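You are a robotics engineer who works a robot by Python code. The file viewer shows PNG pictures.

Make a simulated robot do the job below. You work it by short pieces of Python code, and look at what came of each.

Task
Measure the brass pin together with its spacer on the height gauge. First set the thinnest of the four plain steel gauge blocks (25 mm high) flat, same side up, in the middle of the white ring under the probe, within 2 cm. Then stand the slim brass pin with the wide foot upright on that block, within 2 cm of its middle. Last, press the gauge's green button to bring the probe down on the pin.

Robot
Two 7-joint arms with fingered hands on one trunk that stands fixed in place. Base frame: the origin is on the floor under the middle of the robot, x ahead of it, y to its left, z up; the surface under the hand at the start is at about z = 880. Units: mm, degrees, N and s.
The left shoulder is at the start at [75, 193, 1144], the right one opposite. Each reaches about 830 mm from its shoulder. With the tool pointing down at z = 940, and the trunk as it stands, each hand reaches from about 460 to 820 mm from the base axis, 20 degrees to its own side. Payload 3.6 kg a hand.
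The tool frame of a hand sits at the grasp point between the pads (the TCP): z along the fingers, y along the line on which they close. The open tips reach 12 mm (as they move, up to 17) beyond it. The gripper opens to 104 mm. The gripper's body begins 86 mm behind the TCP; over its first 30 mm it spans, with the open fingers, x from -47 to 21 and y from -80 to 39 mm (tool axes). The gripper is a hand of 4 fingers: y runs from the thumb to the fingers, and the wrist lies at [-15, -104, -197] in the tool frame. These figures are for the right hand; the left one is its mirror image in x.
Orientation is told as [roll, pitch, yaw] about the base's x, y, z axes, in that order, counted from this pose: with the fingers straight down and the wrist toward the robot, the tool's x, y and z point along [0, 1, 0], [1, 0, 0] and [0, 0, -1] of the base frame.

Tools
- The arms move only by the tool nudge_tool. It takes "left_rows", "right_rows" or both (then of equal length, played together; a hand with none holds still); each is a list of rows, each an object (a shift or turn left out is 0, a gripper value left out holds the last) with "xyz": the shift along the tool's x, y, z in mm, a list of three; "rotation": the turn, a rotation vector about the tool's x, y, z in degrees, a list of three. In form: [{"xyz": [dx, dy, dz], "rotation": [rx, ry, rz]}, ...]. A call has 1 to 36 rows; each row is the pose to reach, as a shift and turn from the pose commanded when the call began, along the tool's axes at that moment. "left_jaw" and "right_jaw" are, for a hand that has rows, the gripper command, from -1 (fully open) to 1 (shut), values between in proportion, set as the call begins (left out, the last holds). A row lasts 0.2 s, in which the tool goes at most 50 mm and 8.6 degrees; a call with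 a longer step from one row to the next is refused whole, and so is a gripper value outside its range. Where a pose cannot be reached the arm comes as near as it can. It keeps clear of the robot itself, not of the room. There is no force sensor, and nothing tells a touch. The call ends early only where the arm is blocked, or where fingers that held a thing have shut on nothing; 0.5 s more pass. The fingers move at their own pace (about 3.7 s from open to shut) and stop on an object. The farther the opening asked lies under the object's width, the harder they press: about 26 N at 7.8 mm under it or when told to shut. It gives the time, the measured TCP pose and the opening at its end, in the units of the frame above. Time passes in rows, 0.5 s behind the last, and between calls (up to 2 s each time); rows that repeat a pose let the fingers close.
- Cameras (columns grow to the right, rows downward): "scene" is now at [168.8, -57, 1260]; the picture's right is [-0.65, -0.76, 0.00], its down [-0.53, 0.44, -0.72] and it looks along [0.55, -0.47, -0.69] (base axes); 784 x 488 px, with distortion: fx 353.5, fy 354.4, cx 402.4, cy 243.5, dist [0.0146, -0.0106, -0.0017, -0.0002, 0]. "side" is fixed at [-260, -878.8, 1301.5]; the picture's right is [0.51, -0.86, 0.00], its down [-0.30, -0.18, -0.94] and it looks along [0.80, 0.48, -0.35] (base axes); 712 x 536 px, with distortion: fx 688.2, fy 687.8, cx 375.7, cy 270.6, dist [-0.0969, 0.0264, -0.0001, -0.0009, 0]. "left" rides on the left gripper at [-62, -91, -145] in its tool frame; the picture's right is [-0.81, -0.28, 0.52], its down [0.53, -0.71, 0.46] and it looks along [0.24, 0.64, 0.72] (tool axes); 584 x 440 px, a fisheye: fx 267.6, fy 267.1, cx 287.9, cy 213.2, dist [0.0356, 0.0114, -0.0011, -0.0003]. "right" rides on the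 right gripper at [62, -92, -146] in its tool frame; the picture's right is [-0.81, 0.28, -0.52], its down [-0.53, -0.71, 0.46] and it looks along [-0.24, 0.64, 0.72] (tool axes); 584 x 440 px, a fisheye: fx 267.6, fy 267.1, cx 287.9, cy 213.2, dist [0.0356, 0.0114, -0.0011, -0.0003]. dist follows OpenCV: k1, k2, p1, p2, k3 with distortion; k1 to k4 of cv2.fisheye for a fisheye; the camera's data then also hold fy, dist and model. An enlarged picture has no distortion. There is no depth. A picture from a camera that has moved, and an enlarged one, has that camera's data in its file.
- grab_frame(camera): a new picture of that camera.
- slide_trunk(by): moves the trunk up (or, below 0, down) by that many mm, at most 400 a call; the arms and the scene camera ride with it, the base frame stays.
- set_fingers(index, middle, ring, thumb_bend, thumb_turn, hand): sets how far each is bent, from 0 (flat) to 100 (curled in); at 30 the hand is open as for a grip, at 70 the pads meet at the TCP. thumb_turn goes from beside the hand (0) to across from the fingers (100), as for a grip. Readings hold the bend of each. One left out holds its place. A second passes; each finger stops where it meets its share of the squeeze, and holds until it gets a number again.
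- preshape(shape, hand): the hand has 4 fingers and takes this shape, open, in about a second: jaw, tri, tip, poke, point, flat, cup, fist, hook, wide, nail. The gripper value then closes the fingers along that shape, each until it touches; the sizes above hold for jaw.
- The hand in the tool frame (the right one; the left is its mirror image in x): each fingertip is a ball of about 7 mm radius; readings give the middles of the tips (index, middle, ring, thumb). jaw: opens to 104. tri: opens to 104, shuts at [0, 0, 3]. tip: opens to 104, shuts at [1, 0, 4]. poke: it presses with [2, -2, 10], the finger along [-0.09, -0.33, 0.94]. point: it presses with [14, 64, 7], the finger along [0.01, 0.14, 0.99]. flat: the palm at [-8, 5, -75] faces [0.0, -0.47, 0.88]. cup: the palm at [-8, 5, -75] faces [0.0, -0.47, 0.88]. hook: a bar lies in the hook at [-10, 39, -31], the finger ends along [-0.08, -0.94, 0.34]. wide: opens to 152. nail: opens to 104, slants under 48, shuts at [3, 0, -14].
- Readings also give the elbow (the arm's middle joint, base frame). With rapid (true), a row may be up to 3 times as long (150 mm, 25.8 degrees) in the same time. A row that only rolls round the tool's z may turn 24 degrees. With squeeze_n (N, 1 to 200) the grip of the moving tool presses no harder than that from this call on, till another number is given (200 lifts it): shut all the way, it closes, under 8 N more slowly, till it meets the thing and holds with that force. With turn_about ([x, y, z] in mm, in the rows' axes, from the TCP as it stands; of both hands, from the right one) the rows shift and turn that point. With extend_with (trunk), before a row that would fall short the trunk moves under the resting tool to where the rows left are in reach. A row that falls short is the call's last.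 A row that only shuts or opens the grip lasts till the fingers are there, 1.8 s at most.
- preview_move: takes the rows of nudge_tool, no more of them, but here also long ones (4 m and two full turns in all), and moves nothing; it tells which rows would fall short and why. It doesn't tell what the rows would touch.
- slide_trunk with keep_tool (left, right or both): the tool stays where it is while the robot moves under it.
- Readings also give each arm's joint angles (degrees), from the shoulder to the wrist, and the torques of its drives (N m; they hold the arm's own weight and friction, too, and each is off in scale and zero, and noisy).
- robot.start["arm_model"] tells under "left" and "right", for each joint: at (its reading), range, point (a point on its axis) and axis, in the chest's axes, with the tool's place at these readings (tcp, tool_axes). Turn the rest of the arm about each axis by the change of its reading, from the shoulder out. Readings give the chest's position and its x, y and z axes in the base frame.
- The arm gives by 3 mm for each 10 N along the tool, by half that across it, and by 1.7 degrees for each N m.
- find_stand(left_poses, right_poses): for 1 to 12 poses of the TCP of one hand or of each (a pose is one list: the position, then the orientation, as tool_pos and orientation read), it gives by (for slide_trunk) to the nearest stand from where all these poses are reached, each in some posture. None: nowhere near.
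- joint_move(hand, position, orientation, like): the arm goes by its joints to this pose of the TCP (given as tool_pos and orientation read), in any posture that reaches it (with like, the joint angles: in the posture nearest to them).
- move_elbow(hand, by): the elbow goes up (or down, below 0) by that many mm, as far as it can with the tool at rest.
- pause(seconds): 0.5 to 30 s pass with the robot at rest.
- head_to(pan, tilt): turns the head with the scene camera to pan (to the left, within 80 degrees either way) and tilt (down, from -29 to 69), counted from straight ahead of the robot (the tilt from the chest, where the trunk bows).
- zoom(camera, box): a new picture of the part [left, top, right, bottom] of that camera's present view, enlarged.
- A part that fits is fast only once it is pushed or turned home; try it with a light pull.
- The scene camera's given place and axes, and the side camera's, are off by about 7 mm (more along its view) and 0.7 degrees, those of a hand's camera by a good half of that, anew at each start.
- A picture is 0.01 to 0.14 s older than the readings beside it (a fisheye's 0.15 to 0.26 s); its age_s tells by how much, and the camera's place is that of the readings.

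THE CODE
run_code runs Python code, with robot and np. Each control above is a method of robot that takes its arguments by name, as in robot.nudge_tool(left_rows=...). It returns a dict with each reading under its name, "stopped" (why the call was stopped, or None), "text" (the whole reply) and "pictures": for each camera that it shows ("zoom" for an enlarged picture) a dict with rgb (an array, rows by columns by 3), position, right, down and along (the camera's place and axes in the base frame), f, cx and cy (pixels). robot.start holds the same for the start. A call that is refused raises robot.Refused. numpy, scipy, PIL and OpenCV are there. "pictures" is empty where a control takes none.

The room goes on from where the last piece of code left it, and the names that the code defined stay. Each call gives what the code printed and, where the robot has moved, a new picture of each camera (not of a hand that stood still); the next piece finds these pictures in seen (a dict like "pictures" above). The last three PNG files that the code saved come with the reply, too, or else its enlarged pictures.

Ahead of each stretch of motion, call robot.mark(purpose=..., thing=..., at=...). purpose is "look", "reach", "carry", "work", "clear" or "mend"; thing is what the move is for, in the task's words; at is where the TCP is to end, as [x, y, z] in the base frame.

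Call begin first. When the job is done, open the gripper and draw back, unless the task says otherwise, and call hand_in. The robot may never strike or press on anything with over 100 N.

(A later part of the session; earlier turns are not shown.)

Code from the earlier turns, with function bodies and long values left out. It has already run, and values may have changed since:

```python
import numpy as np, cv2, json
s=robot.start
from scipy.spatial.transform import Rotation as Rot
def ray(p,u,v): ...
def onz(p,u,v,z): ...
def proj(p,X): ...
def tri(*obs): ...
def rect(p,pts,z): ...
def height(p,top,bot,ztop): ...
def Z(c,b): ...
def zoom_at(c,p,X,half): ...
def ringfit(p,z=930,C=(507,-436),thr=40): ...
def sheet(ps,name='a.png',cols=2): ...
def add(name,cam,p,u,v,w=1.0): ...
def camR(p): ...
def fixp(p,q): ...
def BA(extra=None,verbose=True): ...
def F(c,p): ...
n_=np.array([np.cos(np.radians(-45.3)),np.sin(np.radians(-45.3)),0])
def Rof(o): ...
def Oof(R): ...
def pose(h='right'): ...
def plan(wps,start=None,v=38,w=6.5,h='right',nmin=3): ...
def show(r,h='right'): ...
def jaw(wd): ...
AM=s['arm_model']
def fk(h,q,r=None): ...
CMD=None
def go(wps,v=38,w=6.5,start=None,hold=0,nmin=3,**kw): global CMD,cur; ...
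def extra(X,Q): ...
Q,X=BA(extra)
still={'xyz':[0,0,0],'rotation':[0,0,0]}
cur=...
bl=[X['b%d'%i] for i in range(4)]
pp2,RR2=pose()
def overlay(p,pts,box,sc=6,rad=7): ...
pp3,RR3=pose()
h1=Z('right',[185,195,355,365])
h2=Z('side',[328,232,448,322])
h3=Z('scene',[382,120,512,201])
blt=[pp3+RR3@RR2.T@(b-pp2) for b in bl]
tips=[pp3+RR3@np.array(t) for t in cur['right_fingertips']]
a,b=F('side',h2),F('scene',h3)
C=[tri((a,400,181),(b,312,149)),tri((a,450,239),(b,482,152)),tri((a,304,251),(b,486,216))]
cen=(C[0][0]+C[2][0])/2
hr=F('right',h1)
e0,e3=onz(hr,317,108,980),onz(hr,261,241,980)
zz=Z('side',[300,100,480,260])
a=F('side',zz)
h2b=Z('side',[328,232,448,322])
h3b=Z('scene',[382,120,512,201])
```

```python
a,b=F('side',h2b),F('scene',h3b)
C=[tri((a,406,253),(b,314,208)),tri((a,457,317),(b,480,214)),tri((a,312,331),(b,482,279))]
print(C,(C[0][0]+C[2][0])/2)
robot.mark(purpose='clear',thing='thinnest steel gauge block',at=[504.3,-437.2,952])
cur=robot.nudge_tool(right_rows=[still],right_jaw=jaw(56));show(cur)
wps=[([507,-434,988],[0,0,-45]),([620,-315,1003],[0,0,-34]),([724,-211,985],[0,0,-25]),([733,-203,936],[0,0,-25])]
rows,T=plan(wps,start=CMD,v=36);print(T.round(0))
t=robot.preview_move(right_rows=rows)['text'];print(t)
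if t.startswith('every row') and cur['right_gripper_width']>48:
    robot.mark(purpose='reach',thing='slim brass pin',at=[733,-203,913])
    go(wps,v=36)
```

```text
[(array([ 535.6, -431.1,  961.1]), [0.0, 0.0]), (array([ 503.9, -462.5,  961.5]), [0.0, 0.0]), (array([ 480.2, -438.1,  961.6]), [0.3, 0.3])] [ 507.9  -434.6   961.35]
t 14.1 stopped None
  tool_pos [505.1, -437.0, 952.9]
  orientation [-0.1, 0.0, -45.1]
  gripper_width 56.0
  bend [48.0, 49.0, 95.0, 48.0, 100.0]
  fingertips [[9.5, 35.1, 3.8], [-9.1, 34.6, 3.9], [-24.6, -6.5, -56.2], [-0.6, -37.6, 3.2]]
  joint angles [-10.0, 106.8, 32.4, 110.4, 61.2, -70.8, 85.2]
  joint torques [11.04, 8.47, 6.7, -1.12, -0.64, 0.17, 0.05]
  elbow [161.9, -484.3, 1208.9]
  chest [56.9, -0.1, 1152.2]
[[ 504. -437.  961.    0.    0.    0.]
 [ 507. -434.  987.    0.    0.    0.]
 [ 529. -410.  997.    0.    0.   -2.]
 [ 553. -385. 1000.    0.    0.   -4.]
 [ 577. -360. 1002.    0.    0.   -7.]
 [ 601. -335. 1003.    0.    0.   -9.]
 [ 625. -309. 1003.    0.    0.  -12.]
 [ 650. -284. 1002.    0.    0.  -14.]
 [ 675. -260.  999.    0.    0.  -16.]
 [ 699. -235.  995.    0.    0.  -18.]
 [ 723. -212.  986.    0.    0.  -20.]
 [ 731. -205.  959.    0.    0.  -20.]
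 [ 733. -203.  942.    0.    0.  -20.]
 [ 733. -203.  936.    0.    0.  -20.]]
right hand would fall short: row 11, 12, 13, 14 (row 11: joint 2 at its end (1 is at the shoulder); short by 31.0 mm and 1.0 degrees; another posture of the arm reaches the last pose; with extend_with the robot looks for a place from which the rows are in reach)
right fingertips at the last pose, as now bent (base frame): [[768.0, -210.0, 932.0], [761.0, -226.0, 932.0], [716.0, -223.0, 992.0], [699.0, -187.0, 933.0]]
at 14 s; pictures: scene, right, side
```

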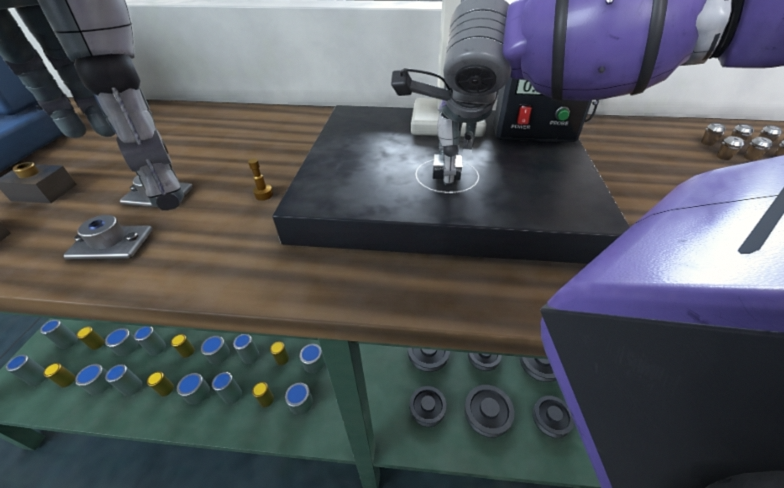

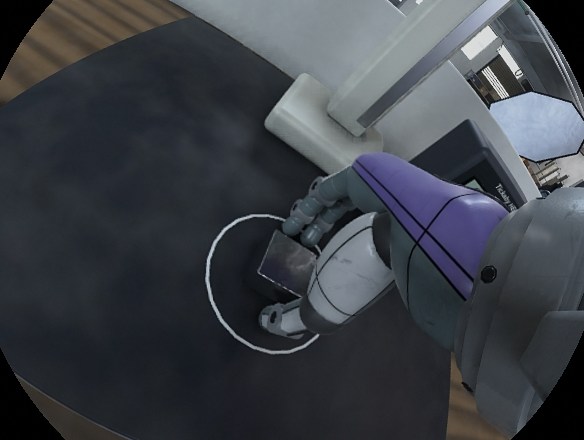

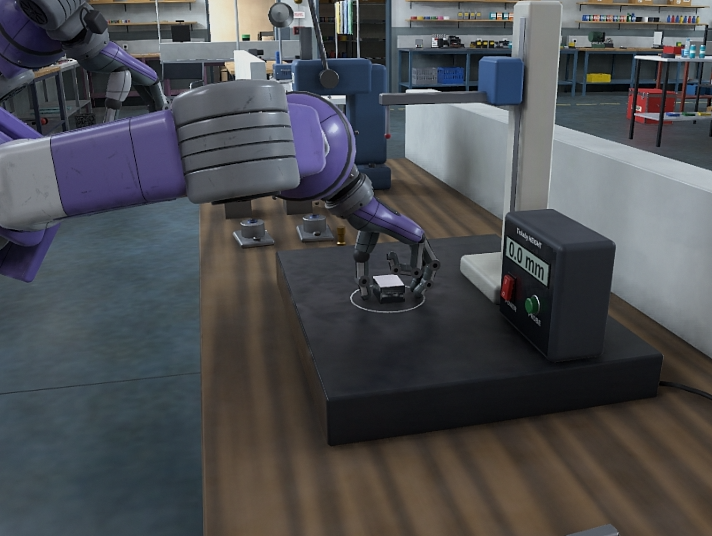

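```python
LIM=np.array(AM['right']['range'])
def fkJ(q,h='right'):
    m=AM[h];T=np.eye(4);pts=[];ax=[]
    for i in range(7):
        a=np.array(m['axis'][i]);a=a/np.linalg.norm(a);p=np.array(m['point'][i]);pts.append((T@np.r_[p,1])[:3]);ax.append(T[:3,:3]@a)
        R=cv2.Rodrigues(a*np.radians(q[i]-m['at'][i]))[0];M=np.eye(4);M[:3,:3]=R;M[:3,3]=p-R@p;T=T@M
    C=np.array(cur['chest axes']).T;c=np.array(cur['chest position'])
    P=c+C@(T@np.r_[m['tcp'],1])[:3];R=C@T[:3,:3]@np.array(m['tool_axes']).T
    pts=np.array([c+C@p for p in pts]);ax=np.array([C@a for a in ax])
    J=np.vstack([np.cross(ax,P-pts).T/1000,ax.T]);return P,R,pts,J
def ik(q,Pt,Rt,it=12,W=np.ones(7)):
    q=np.array(q,float)
    for _ in range(it):
        P,R,_,J=fkJ(q);e=np.r_[(Pt-P)/1000,Rot.from_matrix(Rt@R.T).as_rotvec()]
        if np.linalg.norm(e)<1e-4: break
        Jw=J*W;q+=np.degrees(W*(Jw.T@np.linalg.solve(Jw@Jw.T+1e-5*np.eye(6),e)))
    return q
def simq(q,start,wps,sub=3):
    rows,T=plan(wps,start=start,v=38/sub,w=6.5/sub);out=[]
    for a in T:
        q=ik(q,a[:3],start[1]@Rot.from_rotvec(np.radians(a[3:])).as_matrix());out.append(q)
    return np.array(out)
print(simq(s['right_joint angles'],(np.array(s['right_tool_pos']),Rof([0,0,0])),[([308,-635,1072],[0,0,-10]),([332.6,-764.8,960],[0,0,-14.5])])[-1].round(1),'real [13.4, 81.3, 44.7, 41.9, 87.6, -73.6, -42.2]')
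print(simq([19.6, 78.1, 29.5, 38.9, 94.1, -65.2, -46.7],(pp2,RR2),[([331,-757,965],[0,0,-15]),([345,-640,1000],[0,0,-24]),([470,-465,990],[0,0,-42]),([505.5,-435.5,972],[0,0,-45])])[-1].round(1),'real [-7.7, 106.6, 33.5, 110.4, 63.3, -73.0, 82.8]')
qn=np.array(cur['right_joint angles'])
o=simq(qn,CMD,wps);print(o[::4].round(0))
# postures over the pin
def family(q,Pt,Rt,n=60,step=4):
    q=ik(q,Pt,Rt,60);res=[q]
    for sg in (1,-1):
        qq=q.copy();prev=None;L=[]
        for i in range(n):
            N=np.linalg.svd(fkJ(qq)[3])[2][-1]
            N=N*sg*np.sign(N[2]) if prev is None else N*np.sign(N@prev);prev=N
            qq=ik(qq+step*N,Pt,Rt)
            if (qq<LIM[:,0]).any() or (qq>LIM[:,1]).any(): break
            L.append(qq)
        res=res+L if sg==1 else L[::-1]+res
    return np.array(res)
fam=family([110,15,-40,45,40,-70,30],np.array([733,-203,1000.]),Rof([0,0,-25]))
for q in fam[::6]: print(q.round(0),fkJ(q)[2][3].round(0))
```

```text
[ 31.9  77.9  39.6  41.9  74.7 -78.7 -42.7] real [13.4, 81.3, 44.7, 41.9, 87.6, -73.6, -42.2]
[ -7.5 107.   33.3 110.2  63.6 -72.8  83.2] real [-7.7, 106.6, 33.5, 110.4, 63.3, -73.0, 82.8]
[[ -9. 107.  33. 110.  62. -71.  85.]
 [ -7. 110.  35. 109.  67. -74.  82.]
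 [-12. 119.  38. 104.  71. -69.  84.]
 [-18. 127.  41.  99.  74. -66.  83.]
 [-22. 135.  44.  92.  78. -63.  81.]
 [-27. 142.  47.  84.  81. -61.  78.]
 [-32. 149.  50.  73.  84. -59.  73.]
 [-38. 157.  53.  61.  88. -57.  66.]
 [-44. 160.  52.  56.  86. -54.  68.]]
[ 147.   13. -146.   54.  109.  -50.   61.] [ 360. -248. 1260.]
[ 142.   18. -130.   54.   94.  -57.   63.] [ 362. -269. 1239.]
[ 136.   22. -114.   54.   80.  -64.   62.] [ 366. -285. 1212.]
[128.  24. -96.  54.  67. -72.  60.] [ 369. -292. 1183.]
[121.  23. -79.  54.  54. -78.  56.] [ 372. -291. 1153.]
[114.  21. -62.  54.  41. -84.  51.] [ 374. -282. 1124.]
[108.  17. -46.  54.  27. -88.  44.] [ 376. -264. 1098.]
[103.  11. -30.  54.  12. -90.  37.] [ 377. -240. 1078.]
[100.   5. -14.  54.  -2. -91.  29.] [ 377. -211. 1065.]
[100.  -3.   1.  54. -17. -90.  21.] [ 377. -178. 1061.]
[101. -10.  16.  54. -32. -86.  14.] [ 375. -146. 1067.]
[104. -17.  32.  54. -46. -81.   8.] [ 372. -117. 1082.]
[109. -22.  49.  54. -60. -75.   3.] [ 369.  -95. 1104.]
at 14 s; pictures: none, as the robot has not moved
```

```python
def segd(P,a,b):
    P=np.atleast_2d(P);t=np.clip((P-a)@(b-a)/((b-a)@(b-a)),0,1);return np.linalg.norm(P-(a+t[:,None]*(b-a)),axis=1).min()
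RC=np.array([505,-435.,0])
PROBE=np.array([RC+[0,0,z] for z in np.arange(1160,1215,8)]+[RC+n_*k+[0,0,1207] for k in np.arange(-8,200,10)])
LH=np.array([[415,-59,1148],[474,-65,1145],[355,-59,1146],[450,-65,1235],[400,-65,1250],[326,-121,1294],[311,-70,1345]],float)
def clear(q):
    P,R,pts,_=fkJ(q);E,Wr=pts[3],pts[5];u=(Wr-E)/np.linalg.norm(Wr-E)
    t=lambda v:P+R@np.array(v,float)
    caps=[(pts[1],E,55),(E,E+u,70),(E+u*130,Wr-u*100,70),(Wr,Wr+u,55),(Wr,t([-12,-52,-130]),38),(t([-10,-50,-115]),t([-10,30,-80]),22),(t([62,-92,-146]),t([63,-92,-146]),25)]
    dp=min(segd(PROBE,a,b)-r-5 for a,b,r in caps);dl=min(segd(LH,a,b)-r-25 for a,b,r in caps)
    return dp,dl,E
def jsim(q0,q1,n=11,pr=True):
    out=[]
    for f in np.linspace(0,1,n):
        q=q0+(q1-q0)*f;P,R,_,_=fkJ(q);dp,dl,E=clear(q);out.append(np.r_[P,Oof(R),dp,dl,E])
    out=np.array(out)
    if pr: print(out.round(0))
    return out
np.set_printoptions(suppress=True,linewidth=160)
q0=ik(qn,np.array([500,-430,1000.]),Rof([0,0,-45]))
for q1 in fam[[18,30,42]]:
    print(q0.round(0),q1.round(0));jsim(q0,q1)
```

```text
[ -4. 107.  35. 111.  66. -77.  81.] [128.  24. -96.  54.  67. -72.  60.]
[[ 500. -430. 1000.    0.    0.  -45.   24.  199.  153. -487. 1217.]
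 [ 479. -493.  981.    4.    4.  -55.   25.  223.  119. -500. 1185.]
 [ 464. -524.  941.    8.   10.  -61.   34.  223.  103. -505. 1144.]
 [ 467. -521.  892.   12.   17.  -63.   72.  223.  108. -501. 1099.]
 [ 488. -488.  847.   15.   23.  -61.   85.  223.  132. -489. 1060.]
 [ 525. -433.  817.   17.   28.  -55.   81.  223.  173. -470. 1034.]
 [ 569. -368.  810.   18.   29.  -48.   81.  223.  223. -443. 1026.]
 [ 614. -305.  824.   18.   27.  -40.   70.  216.  274. -411. 1039.]
 [ 657. -253.  859.   14.   21.  -33.   68.  170.  320. -374. 1073.]
 [ 697. -219.  917.    8.   12.  -28.   82.  112.  353. -334. 1122.]
 [ 733. -203. 1000.    0.   -0.  -25.  116.   75.  369. -292. 1183.]]
[ -4. 107.  35. 111.  66. -77.  81.] [114.  21. -62.  54.  41. -84.  51.]
[[ 500. -430. 1000.    0.    0.  -45.   24.  199.  153. -487. 1217.]
 [ 484. -500.  995.    4.    1.  -54.   21.  223.  120. -500. 1185.]
 [ 470. -544.  968.    7.    4.  -61.   22.  223.  103. -505. 1143.]
 [ 468. -559.  926.   10.    9.  -64.   58.  223.  104. -501. 1097.]
 [ 485. -544.  882.   12.   14.  -64.   83.  223.  125. -490. 1056.]
 [ 519. -505.  848.   13.   18.  -60.   72.  223.  161. -470. 1025.]
 [ 565. -448.  833.   14.   20.  -54.   57.  223.  207. -443. 1009.]
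 [ 615. -382.  841.   14.   19.  -46.   60.  221.  259. -410. 1012.]
 [ 663. -315.  873.   12.   16.  -38.   57.  194.  308. -371. 1034.]
 [ 703. -254.  926.    7.    9.  -31.   83.  126.  348. -328. 1072.]
 [ 733. -203. 1000.   -0.   -0.  -25.  128.   67.  374. -282. 1124.]]
[ -4. 107.  35. 111.  66. -77.  81.] [103.  11. -30.  54.  12. -90.  37.]
[[ 500. -430. 1000.    0.    0.  -45.   24.  199.  153. -487. 1217.]
 [ 490. -508. 1009.    4.   -2.  -54.   19.  223.  118. -501. 1181.]
 [ 475. -564.  992.    8.   -2.  -61.   20.  223.  100. -505. 1135.]
 [ 468. -593.  956.   10.    1.  -65.   58.  223.  101. -500. 1085.]
 [ 480. -592.  911.   11.    6.  -66.   86.  223.  120. -485. 1038.]
 [ 510. -563.  871.   12.   10.  -64.   83.  223.  156. -461. 1002.]
 [ 557. -510.  848.   12.   12.  -59.   60.  223.  203. -429.  981.]
 [ 611. -441.  848.   12.   13.  -51.   46.  221.  255. -389.  979.]
 [ 663. -363.  875.   10.   11.  -43.   62.  197.  306. -344.  995.]
 [ 706. -281.  927.    6.    7.  -34.   97.  127.  349. -293. 1030.]
 [ 733. -203. 1000.   -0.   -0.  -25.  152.   50.  377. -240. 1078.]]
at 14 s; pictures: none, as the robot has not moved
```

```python
for z in (930,830,730):
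    print(z,[(x,robot.find_stand(right_poses=[[x,-203,z,0,0,0]])['text']) for x in (680,700,720,740,760,780,800,830,860,900)])
for yaw in (-25,-10,0,10):
    w2=[([507,-434,988],[0,0,-45]),([620,-315,1003],[0,0,(yaw-45)/2]),([724,-211,985],[0,0,yaw]),([733,-203,913],[0,0,yaw])]
    print(yaw,robot.preview_move(right_rows=plan(w2,start=CMD,v=36)[0])['text'].split('\n')[0])
```

```text
930 [(680, 'by: -100.0'), (700, 'by: -100.0'), (720, 'by: -100.0'), (740, 'by: -100.0'), (760, 'by: -100.0'), (780, 'by: None'), (800, 'by: None'), (830, 'by: None'), (860, 'by: None'), (900, 'by: None')]
830 [(680, 'by: -100.0'), (700, 'by: -200.0'), (720, 'by: -200.0'), (740, 'by: -200.0'), (760, 'by: -200.0'), (780, 'by: -200.0'), (800, 'by: None'), (830, 'by: None'), (860, 'by: None'), (900, 'by: None')]
730 [(680, 'by: -200.0'), (700, 'by: -200.0'), (720, 'by: -300.0'), (740, 'by: -300.0'), (760, 'by: -300.0'), (780, 'by: -300.0'), (800, 'by: -300.0'), (830, 'by: None'), (860, 'by: None'), (900, 'by: None')]
-25 right hand would fall short: row 11, 12, 13, 14, 15 (row 11: joint 2 at its end (1 is at the shoulder); short by 21.0 mm and 1.0 degrees; another posture of the arm reaches the last pose; with extend_with the robot looks for a place from which the rows are in reach)
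-10 right hand would fall short: row 12, 13, 14, 15 (row 12: joint 2 at its end (1 is at the shoulder); short by 30.0 mm and 1.0 degrees; another posture of the arm reaches the last pose; with extend_with the robot looks for a place from which the rows are in reach)
0 right hand would fall short: row 12, 13, 14, 15 (row 12: joint 2 at its end (1 is at the shoulder); short by 18.0 mm and 1.0 degrees; another posture of the arm reaches the last pose; with extend_with the robot looks for a place from which the rows are in reach)
10 right hand would fall short: row 12, 13, 14, 15 (row 12: joint 2 at its end (1 is at the shoulder); short by 11.0 mm and 1.0 degrees; another posture of the arm reaches the last pose; with extend_with the robot looks for a place from which the rows are in reach)
at 14 s; pictures: scene, side
```

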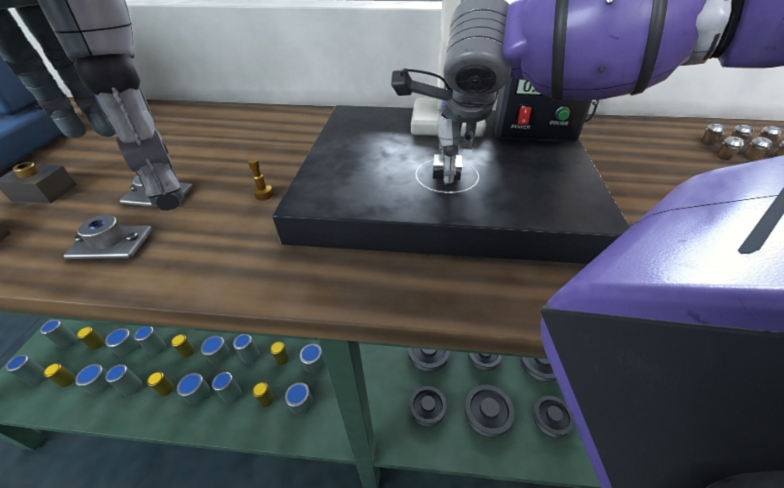

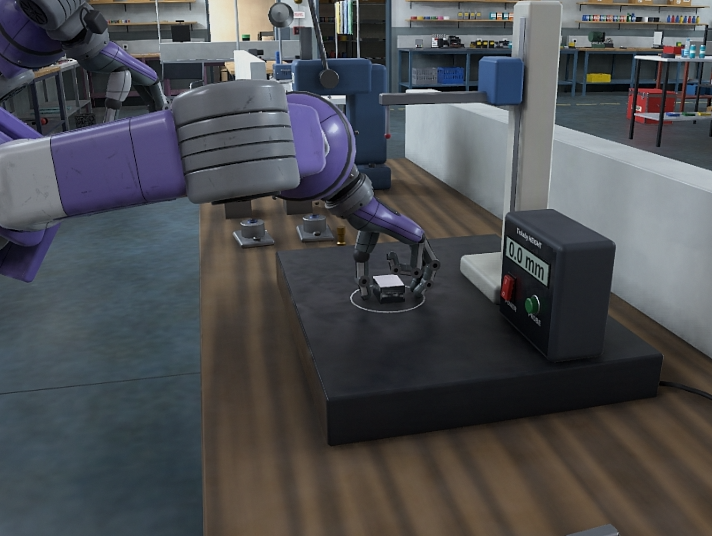

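```python
def elbow_sim(q,by):
    P,R,pts,_=fkJ(q);z0=pts[3][2];out=[q]
    for i in range(200):
        N=np.linalg.svd(fkJ(q)[3])[2][-1]
        dz=fkJ(q+N)[2][3][2]-fkJ(q-N)[2][3][2]
        q=ik(q+2*N*np.sign(dz*by),P,R);out.append(q)
        if abs(fkJ(q)[2][3][2]-z0)>=abs(by) or (q<LIM[:,0]).any() or (q>LIM[:,1]).any(): break
    return np.array(out)
def rep(o,k=4):
    idx=list(range(0,len(o)-1,k))+[len(o)-1]
    for q in o[idx]:
        dp,dl,E=clear(q);print(q.round(0),'tcp',fkJ(q)[0].round(0),'probe %.0f left %.0f'%(dp,dl),E.round(0))
for via,yw in (([440,-440,1000],-15),([420,-440,1000],-15),([420,-420,1010],-10),([400,-420,1010],-20)):
    w1=[([503,-437,985],[0,0,-44]),(via,[0,0,yw])]
    o1=simq(qn,CMD,w1);print('via',via,yw,o1[-1].round(0),fkJ(o1[-1])[2][3].round(0))
    for by in (0,-50,-80):
        q=elbow_sim(o1[-1],by)[-1] if by else o1[-1]
        w2=[([590,-315,1005],[0,0,yw]),([724,-211,985],[0,0,yw]),([733,-203,913],[0,0,yw])]
        o2=simq(q,(np.array(via,float),Rof([0,0,yw])),w2,sub=2);cl=np.array([np.r_[clear(x)[:2],clear(x)[2]] for x in o2])
        print('   ',by,q.round(0),'->',o2[-1].round(0),'min probe/left',cl[:,:2].min(0).round(0),'elbow end',cl[-1,2:].round(0),'min z',cl[:,4].min().round(0))
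```

```text
via [440, -440, 1000] -15 [  7.  78.  42. 119.  67. -81.  35.] [  76. -502. 1091.]
    0 [  7.  78.  42. 119.  67. -81.  35.] -> [-45. 159.  47.  57.  90. -44.  59.] min probe/left [36. 75.] elbow end [ 369. -282. 1200.] min z 1097.0
    -50 [ 30.  68.  28. 119.  61. -92.  29.] -> [ 98.  20. -45.  57.  28. -77.  37.] min probe/left [36. 77.] elbow end [ 360. -279. 1047.] min z 1044.0
    -80 [ 38.  62.  26. 119.  57. -99.  25.] -> [ 96.  18. -40.  57.  24. -78.  35.] min probe/left [36. 74.] elbow end [ 360. -272. 1040.] min z 1013.0
via [420, -440, 1000] -15 [  7.  73.  46. 122.  66. -86.  33.] [  65. -497. 1069.]
    0 [  7.  73.  46. 122.  66. -86.  33.] -> [-45. 160.  47.  57.  91. -43.  59.] min probe/left [40. 75.] elbow end [ 369. -282. 1201.] min z 1073.0
    -50 [ 28.  63.  34. 122.  60. -98.  27.] -> [ 97.  20. -44.  57.  28. -77.  37.] min probe/left [40. 76.] elbow end [ 360. -278. 1046.] min z 1020.0
    -80 [  37.   56.   31.  122.   55. -105.   22.] -> [ 95.  17. -37.  57.  22. -78.  34.] min probe/left [40. 73.] elbow end [ 359. -268. 1036.] min z 988.0
via [420, -420, 1010] -10 [  9.  74.  45. 124.  70. -86.  31.] [  70. -499. 1076.]
    0 [  9.  74.  45. 124.  70. -86.  31.] -> [-45. 158.  47.  57.  93. -41.  52.] min probe/left [40. 82.] elbow end [ 367. -288. 1201.] min z 1081.0
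    -50 [ 31.  65.  32. 124.  64. -98.  26.] -> [ 97.  20. -43.  57.  31. -75.  31.] min probe/left [40. 83.] elbow end [ 358. -283. 1045.] min z 1026.0
    -80 [  39.   58.   30.  124.   59. -105.   22.] -> [ 95.  18. -37.  57.  26. -76.  29.] min probe/left [40. 80.] elbow end [ 358. -274. 1036.] min z 998.0
via [400, -420, 1010] -20 [  9.  72.  47. 129.  65. -93.  41.] [  65. -496. 1063.]
    0 [  9.  72.  47. 129.  65. -93.  41.] -> [-45. 161.  47.  56.  89. -47.  65.] min probe/left [50. 68.] elbow end [ 371. -275. 1200.] min z 1069.0
    -50 [  30.   62.   35.  129.   59. -105.   35.] -> [ 98.  19. -45.  56.  25. -79.  42.] min probe/left [50. 70.] elbow end [ 362. -272. 1048.] min z 1016.0
    -80 [  39.   55.   32.  129.   53. -112.   30.] -> [ 96.  16. -38.  56.  20. -80.  39.] min probe/left [50. 66.] elbow end [ 361. -262. 1038.] min z 985.0
at 14 s; pictures: none, as the robot has not moved
```

```python
rng=np.random.default_rng(0);best=[]
import time;t0=time.time();k=0
while time.time()-t0<40:
    k+=1
    v1=[rng.uniform(410,490),rng.uniform(-470,-380),rng.uniform(990,1080)];y1_=rng.uniform(-25,25);p1_=rng.uniform(-15,5)
    v2=[rng.uniform(480,640),rng.uniform(-380,-240),rng.uniform(990,1090)];y2_=rng.uniform(-25,25)
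    w=[([503,-437,985],[0,0,-44]),(v1,[0,p1_,y1_]),(v2,[0,0,y2_]),([724,-211,985],[0,0,-10]),([733,-203,936],[0,0,-10])]
    o=simq(qn,CMD,w,sub=1.5)
    if o[-1][1]<60:
        cl=np.array([clear(x)[:2] for x in o]).min(0)
        best.append((len(plan(w,start=CMD)[0]),np.round(v1).tolist(),round(y1_),round(p1_),np.round(v2).tolist(),round(y2_),cl.round(0).tolist(),o[-1].round(0).tolist()))
print(k,len(best))
for b_ in sorted(best)[:10]: print(b_)
```

```text
1274 0
at 14 s; pictures: none, as the robot has not moved
```

```python
robot.mark(purpose='clear',thing='thinnest steel gauge block',at=[445,-432,1000])
w1=[([504,-437,984],[0,0,-44]),([445,-432,1000],[0,0,-15])]
print(plan(w1,start=CMD,v=32,w=7)[1].round(0))
go(w1,v=32,w=7)
robot.mark(purpose='reach',thing='slim brass pin',at=[733,-203,913])
cur=robot.move_elbow(hand='right',by=-50);show(cur)
w2=[([590,-315,1005],[0,0,-15]),([724,-211,985],[0,0,-15]),([733,-203,938],[0,0,-15])]
rep(simq(np.array(cur['right_joint angles']),pose(),w2,sub=2))
print(robot.preview_move(right_rows=plan(w2+[([733,-203,913],[0,0,-15])],v=36)[0])['text'])
```

```text
[[ 504. -437.  959.    0.    0.   -0.]
 [ 504. -437.  982.    0.    0.   -1.]
 [ 494. -436.  994.    0.    0.   -7.]
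 [ 480. -435.  998.    0.    0.  -14.]
 [ 466. -434.  999.    0.    0.  -20.]
 [ 454. -433. 1000.    0.    0.  -26.]
 [ 447. -432. 1000.    0.    0.  -29.]
 [ 445. -432. 1000.    0.    0.  -30.]]
8 rows
t 15.9 stopped None
  tool_pos [445.4, -431.5, 999.3]
  orientation [-0.3, -0.3, -15.0]
  gripper_width 56.0
  bend [48.0, 49.0, 95.0, 48.0, 100.0]
  fingertips [[9.5, 35.1, 3.8], [-9.1, 34.6, 3.9], [-23.9, -6.1, -54.5], [-0.5, -35.7, 3.2]]
  joint angles [8.0, 79.4, 39.8, 119.6, 66.9, -80.3, 36.8]
  joint torques [7.65, 11.69, 6.65, 0.7, -0.33, 0.53, 0.02]
  elbow [77.6, -505.4, 1097.4]
  chest [57.0, -0.1, 1152.2]
t 17.0 stopped None
  tool_pos [445.1, -431.7, 999.6]
  orientation [-0.2, -0.3, -15.1]
  gripper_width 56.0
  bend [48.0, 49.0, 95.0, 48.0, 100.0]
  fingertips [[9.5, 35.1, 3.8], [-9.1, 34.6, 3.9], [-23.9, -6.1, -54.5], [-0.5, -35.7, 3.2]]
  joint angles [28.7, 71.0, 26.1, 119.6, 62.0, -89.8, 32.3]
  joint torques [7.19, 12.43, 5.54, 1.19, -0.46, 0.66, 0.08]
  elbow [102.1, -493.5, 1053.9]
  chest [56.9, -0.1, 1152.9]
[ 30.  72.  24. 120.  62. -89.  34.] tcp [ 449. -429. 1000.] probe 59 left 222 [ 101. -494. 1059.]
[ 69.  71. -18. 114.  59. -89.  41.] tcp [ 504. -384. 1004.] probe 38 left 188 [ 164. -486. 1076.]
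[ 83.  55. -28. 106.  48. -96.  40.] tcp [ 563. -337. 1005.] probe 53 left 138 [ 241. -441. 1051.]
[ 92.  43. -36.  93.  41. -96.  39.] tcp [ 622. -290. 1004.] probe 59 left 109 [ 298. -392. 1051.]
[ 99.  31. -41.  76.  35. -91.  38.] tcp [ 682. -244.  998.] probe 86 left 109 [ 342. -336. 1065.]
[102.  21. -45.  59.  31. -82.  36.] tcp [ 730. -206.  966.] probe 124 left 77 [ 366. -284. 1072.]
[100.  20. -45.  58.  30. -79.  37.] tcp [ 733. -203.  938.] probe 132 left 77 [ 364. -281. 1060.]
every row is in reach
right fingertips at the last pose, as now bent (base frame): [[768.0, -203.0, 909.0], [763.0, -220.0, 909.0], [719.0, -225.0, 968.0], [697.0, -193.0, 911.0]]
at 17 s; pictures: scene, right, side
```

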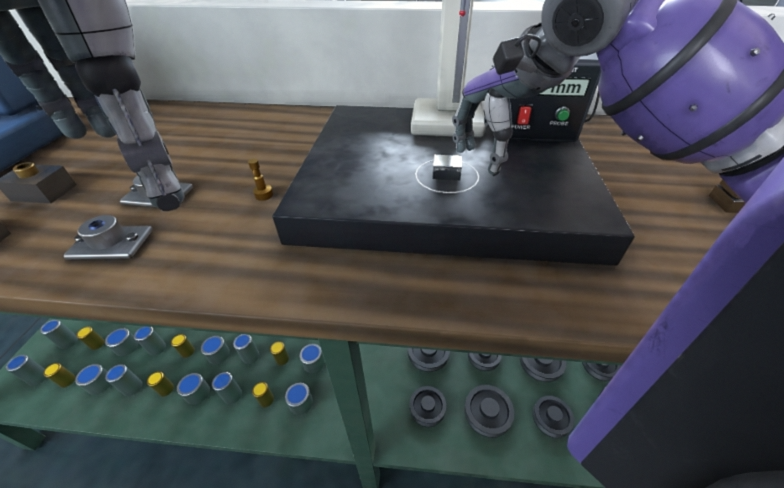

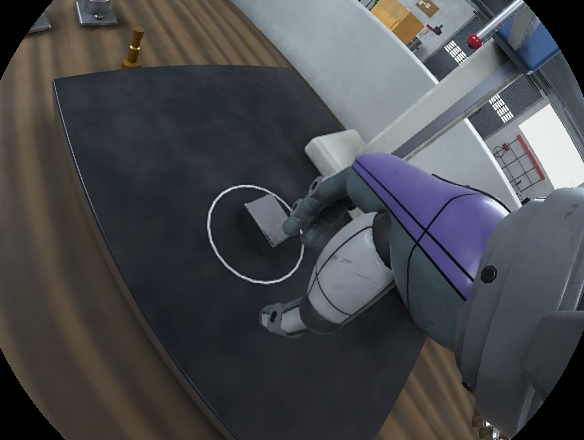

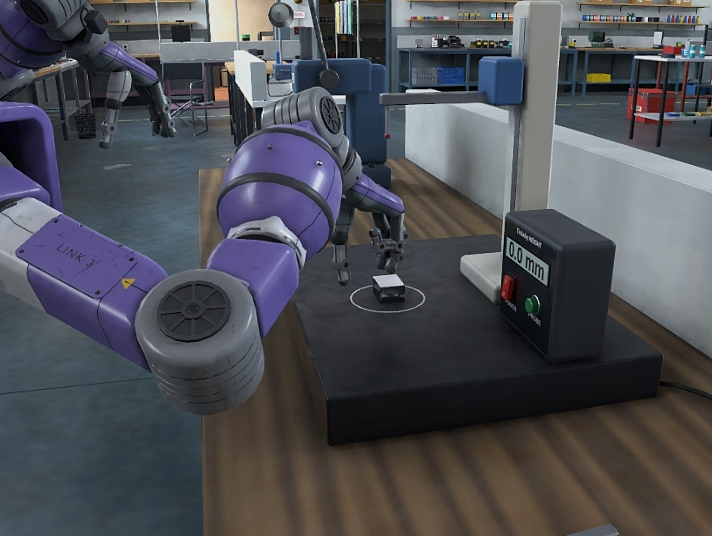

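```python
P4=seen
k1=Z('right',[100,15,170,85]);k2=Z('right',[440,5,510,75]);k3=Z('right',[190,170,320,300])
k4=Z('side',[328,232,448,322]);k5=Z('scene',[382,120,512,201])
print(proj(F('right',k1),X['pin']),proj(F('right',k2),X['tip']),ringfit(F('right',k3),z=936.5))
sheet([k1,k2,k3],'a.png',3);sheet([k4,k5],'b.png')
```

```text
[[339.54012631 201.13743655]] [[231.61344834 355.04908136]] (array([ 505.30200133, -433.04974891,   50.75106133]), np.float64(0.6413911854511875), 8397)
cell 584 584
cell 784 539
at 17 s; pictures: a.png, b.png
```

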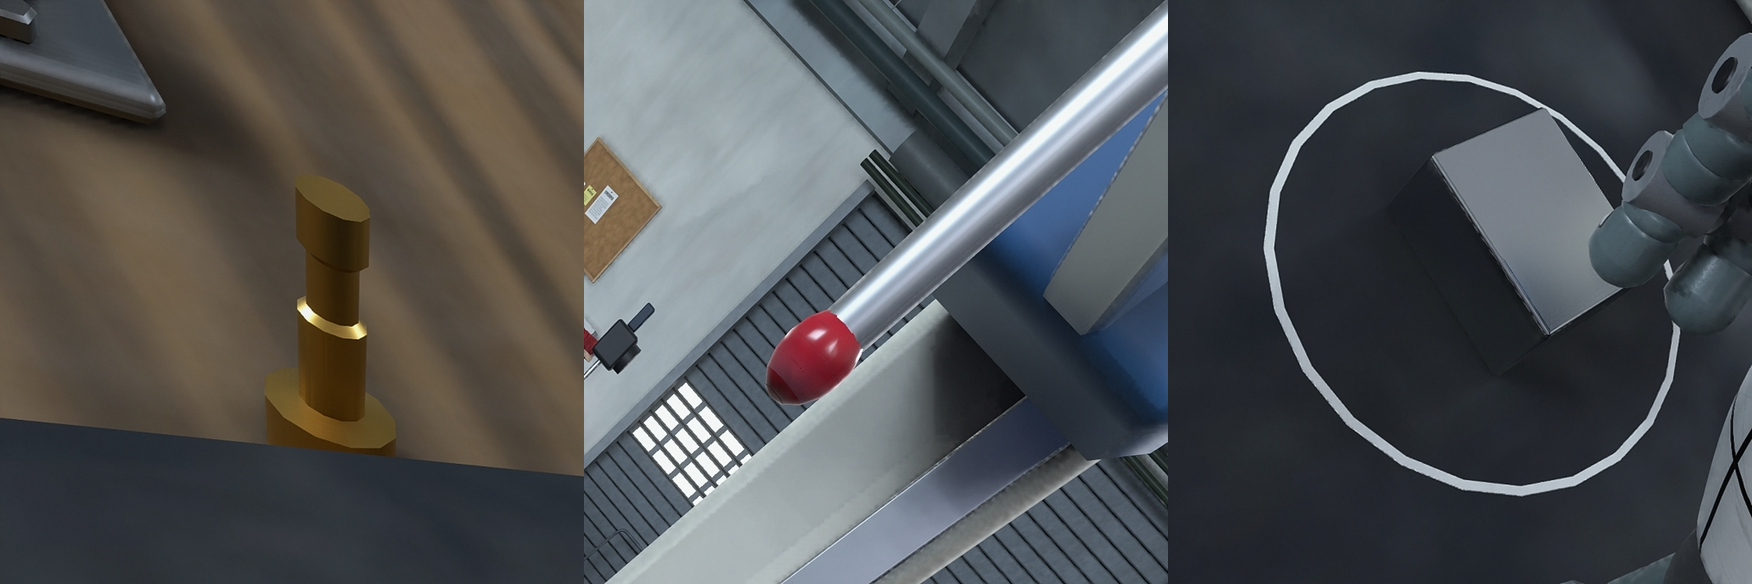

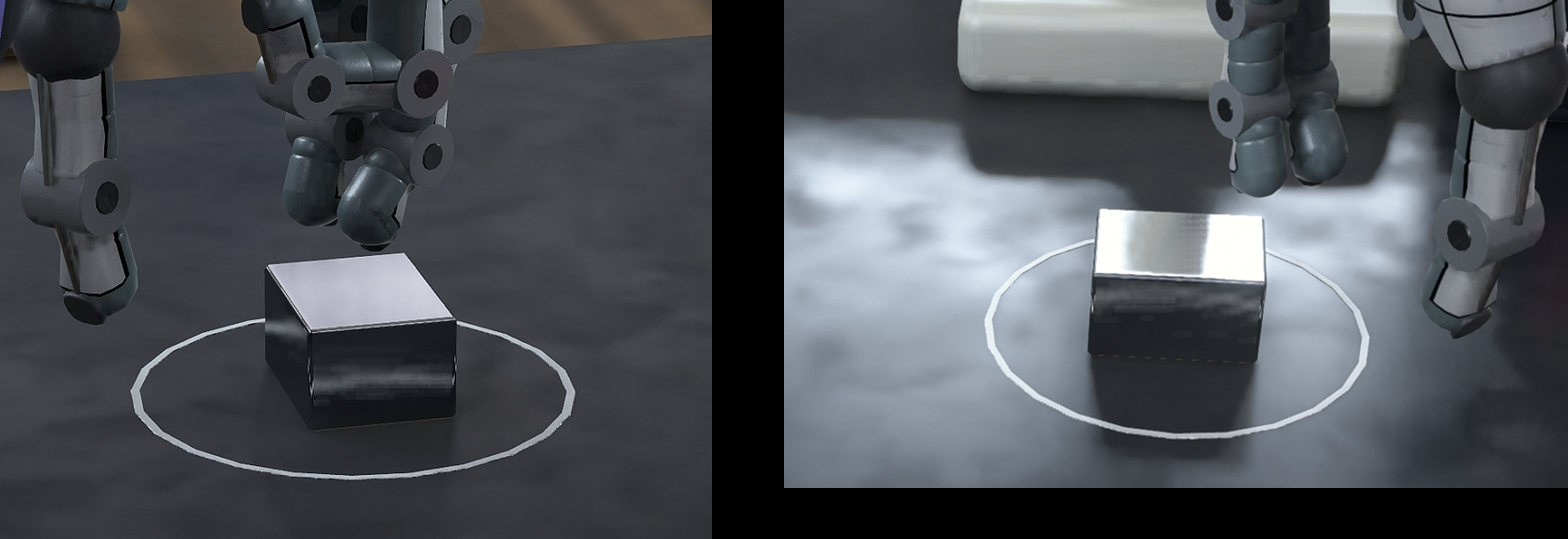

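```python
add('pin','right',k1,333,198);add('tip','right',k2,229,358)
robot.mark(purpose='reach',thing='slim brass pin',at=[733,-202,913])
w2=[([585,-310,1005],[0,0,-15]),([724,-209,985],[0,0,-15]),([733,-202,938],[0,0,-15])]
go(w2,v=36,right_jaw=jaw(48))
P5=None;pp5,RR5=pose()
m1=Z('right',[215,185,355,325]);m2=Z('side',[281,185,401,275]);m3=Z('scene',[195,130,325,211])
tips=[pp5+RR5@np.array(t) for t in cur['right_fingertips']]
for c,g in (('right',m1),('side',m2),('scene',m3)): print(c,proj(F(c,g),[X['pin'],X['foot']]).round(0).tolist(),proj(F(c,g),tips).round(0).tolist())
```

```text
14 rows
t 20.4 stopped None
  tool_pos [731.1, -201.7, 938.7]
  orientation [0.0, 0.1, -15.1]
  gripper_width 47.3
  bend [51.0, 52.0, 95.0, 51.0, 100.0]
  fingertips [[9.2, 30.9, 4.4], [-8.6, 30.0, 4.0], [-23.9, -6.1, -54.5], [0.3, -31.4, 2.8]]
  joint angles [99.0, 19.6, -42.8, 58.3, 28.0, -79.9, 36.2]
  joint torques [20.44, 1.24, 3.89, 4.52, -0.42, 0.68, 0.05]
  elbow [362.9, -278.7, 1057.3]
  chest [56.8, -0.1, 1153.1]
right [[336.0, 308.0], [188.0, 393.0]] [[300.0, 183.0], [374.0, 233.0], [649.0, 343.0], [237.0, 517.0]]
side [[357.0, 251.0], [361.0, 424.0]] [[405.0, 266.0], [441.0, 276.0], [382.0, 123.0], [270.0, 308.0]]
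scene [[348.0, 189.0], [404.0, 357.0]] [[315.0, 189.0], [378.0, 176.0], [395.0, 29.0], [376.0, 284.0]]
at 20 s; pictures: scene, right, side, 117_zoom.png, 118_zoom.png, 119_zoom.png
```

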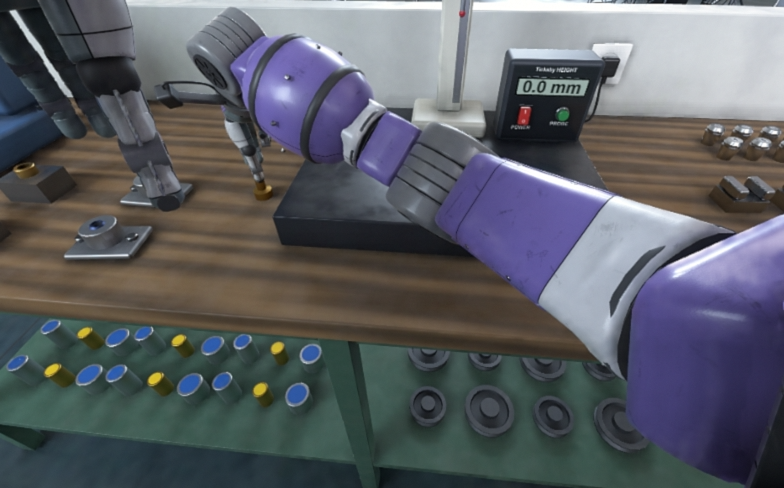

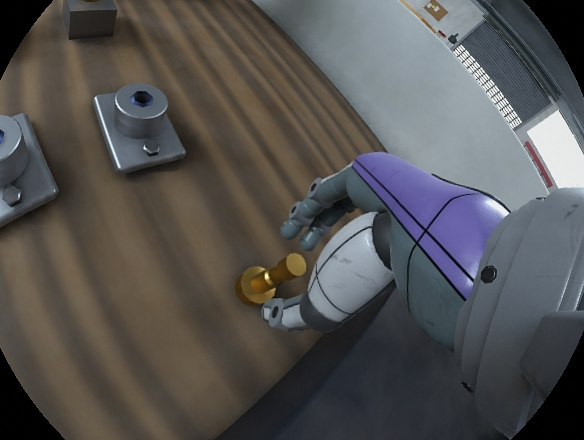

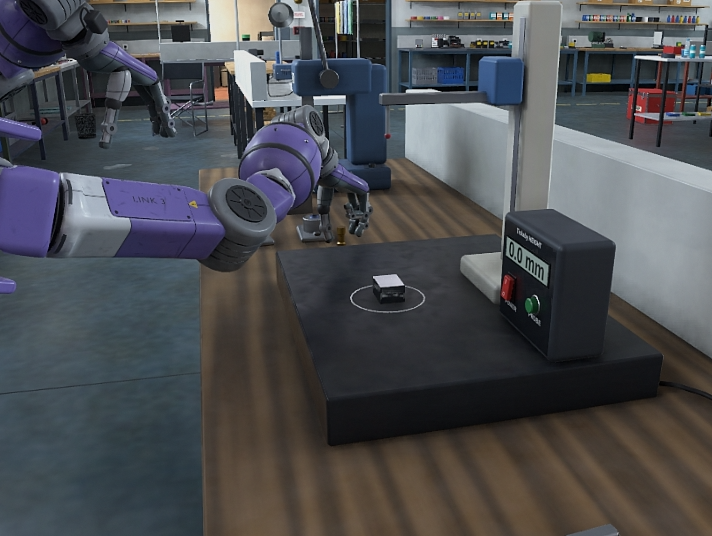

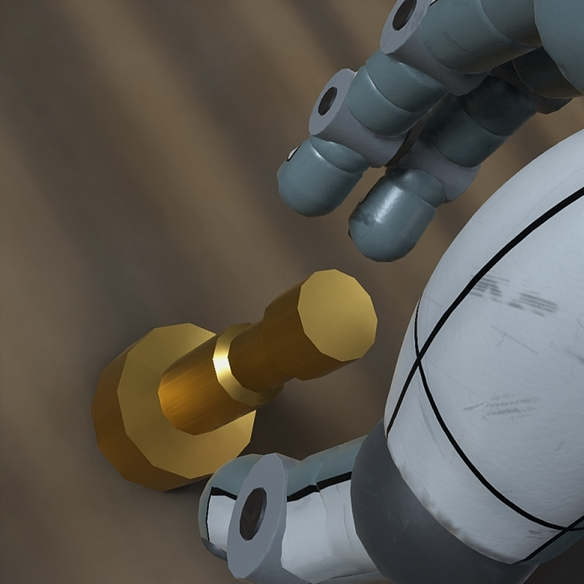

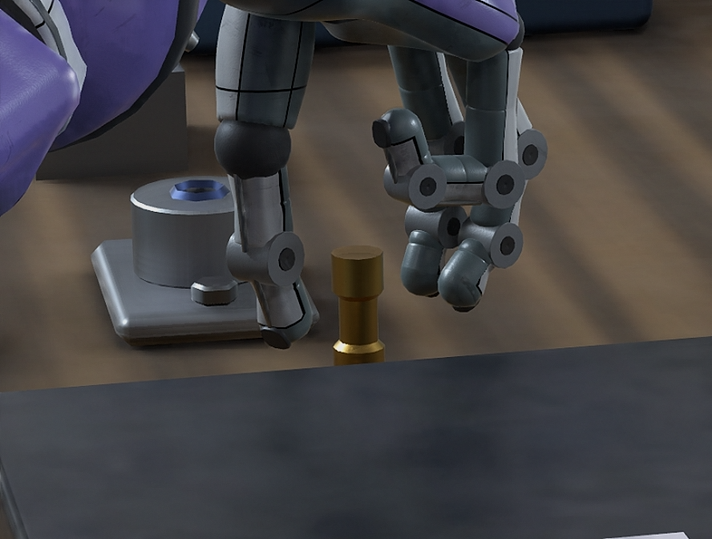

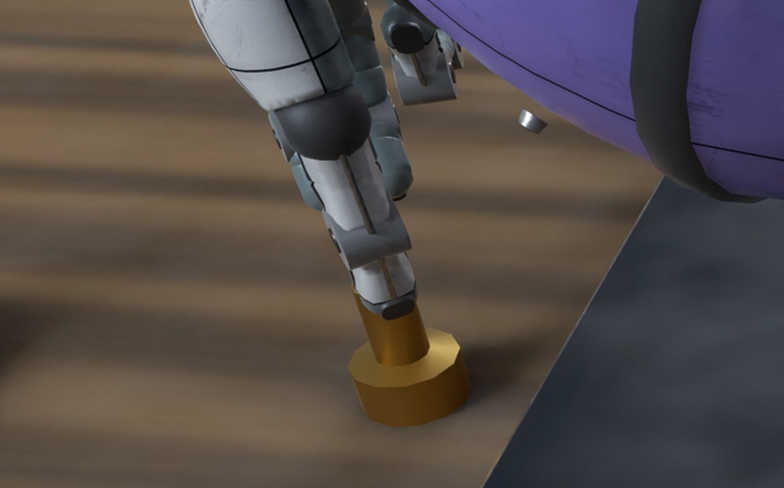

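```python
a,b,c=F('right',m1),F('side',m2),F('scene',m3)
T_=lambda W:(RR5.T@(W-pp5)).round(1)
for nm,o in [('index',[(a,308,186),(b,421,277)]),('middle',[(a,382,230),(b,459,288),(c,388,178)]),('middle',[(a,382,230),(b,459,288)]),('thumb',[(b,286,316),(c,385,282)]),('pin',[(a,338,315),(b,357,252)]),('pin',[(a,338,315),(b,357,252),(c,350,187)]),('foot',[(a,187,402),(c,404,356)])]:
    W,e=tri(*o);print(nm,W,e,T_(W))
```

```text
index [ 766.  -205.1  930.3] [0.1, 0.1] [ 5.8 34.6  8.3]
middle [ 761.7 -221.9  930.7] [0.4, 0.2, 0.5] [-11.5  34.8   7.9]
middle [ 761.5 -222.3  930.7] [0.1, 0.1] [-12.   34.7   7.9]
thumb [ 704.4 -196.5  933.2] [0.2, 0.2] [ -1.9 -27.1   5.5]
pin [ 733.1 -203.3  946.6] [0.2, 0.2] [-1.   2.3 -7.9]
pin [ 733.3 -203.1  946.9] [0.4, 0.3, 0.5] [-0.8  2.5 -8.2]
foot [ 731.7 -201.9  892.3] [0.1, 0.1] [-0.   0.7 46.4]
at 20 s; pictures: none, as the robot has not moved
```

```python
robot.mark(purpose='reach',thing='slim brass pin',at=[729.5,-199.6,915])
go([([729.5,-199.6,915],[0,0,-15])],v=14,right_jaw=jaw(36))
if not cur['stopped']:
    cur=robot.nudge_tool(right_rows=[still],right_jaw=1,squeeze_n=14);show(cur)
pp6,RR6=pose()
n1=Z('right',[215,175,365,325]);n2=Z('side',[281,185,401,275]);n3=Z('scene',[195,130,325,211]);n4=Z('left',[315,85,405,175])
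sheet([n1,n2,n3,n4])
```

```text
5 rows
t 21.7 stopped None
  tool_pos [729.0, -200.7, 915.6]
  orientation [0.0, 0.1, -15.1]
  gripper_width 36.3
  bend [56.0, 56.0, 95.0, 57.0, 100.0]
  fingertips [[8.7, 24.9, 4.2], [-9.1, 24.9, 3.2], [-23.9, -6.1, -54.5], [0.4, -25.6, 2.7]]
  joint angles [96.3, 19.6, -43.0, 59.0, 26.9, -78.0, 37.3]
  joint torques [20.38, 0.47, 3.85, 4.39, -0.45, 0.68, 0.08]
  elbow [360.8, -276.9, 1042.2]
  chest [56.8, -0.1, 1153.1]
t 23.4 stopped None
  tool_pos [729.0, -200.6, 916.1]
  orientation [0.0, 0.0, -15.1]
  gripper_width 19.7
  bend [62.0, 63.0, 99.0, 62.0, 100.0]
  fingertips [[9.1, 17.6, 4.3], [-8.7, 17.4, 3.2], [-24.8, -7.2, -60.9], [0.4, -17.6, 3.2]]
  joint angles [96.4, 19.6, -43.0, 59.0, 26.9, -78.1, 37.3]
  joint torques [20.38, 0.93, 3.63, 4.47, -0.33, 0.54, 0.07]
  elbow [358.8, -276.8, 1045.5]
  chest [56.7, -0.1, 1153.1]
cell 784 584
at 23 s; pictures: scene, right, side, a.png
```

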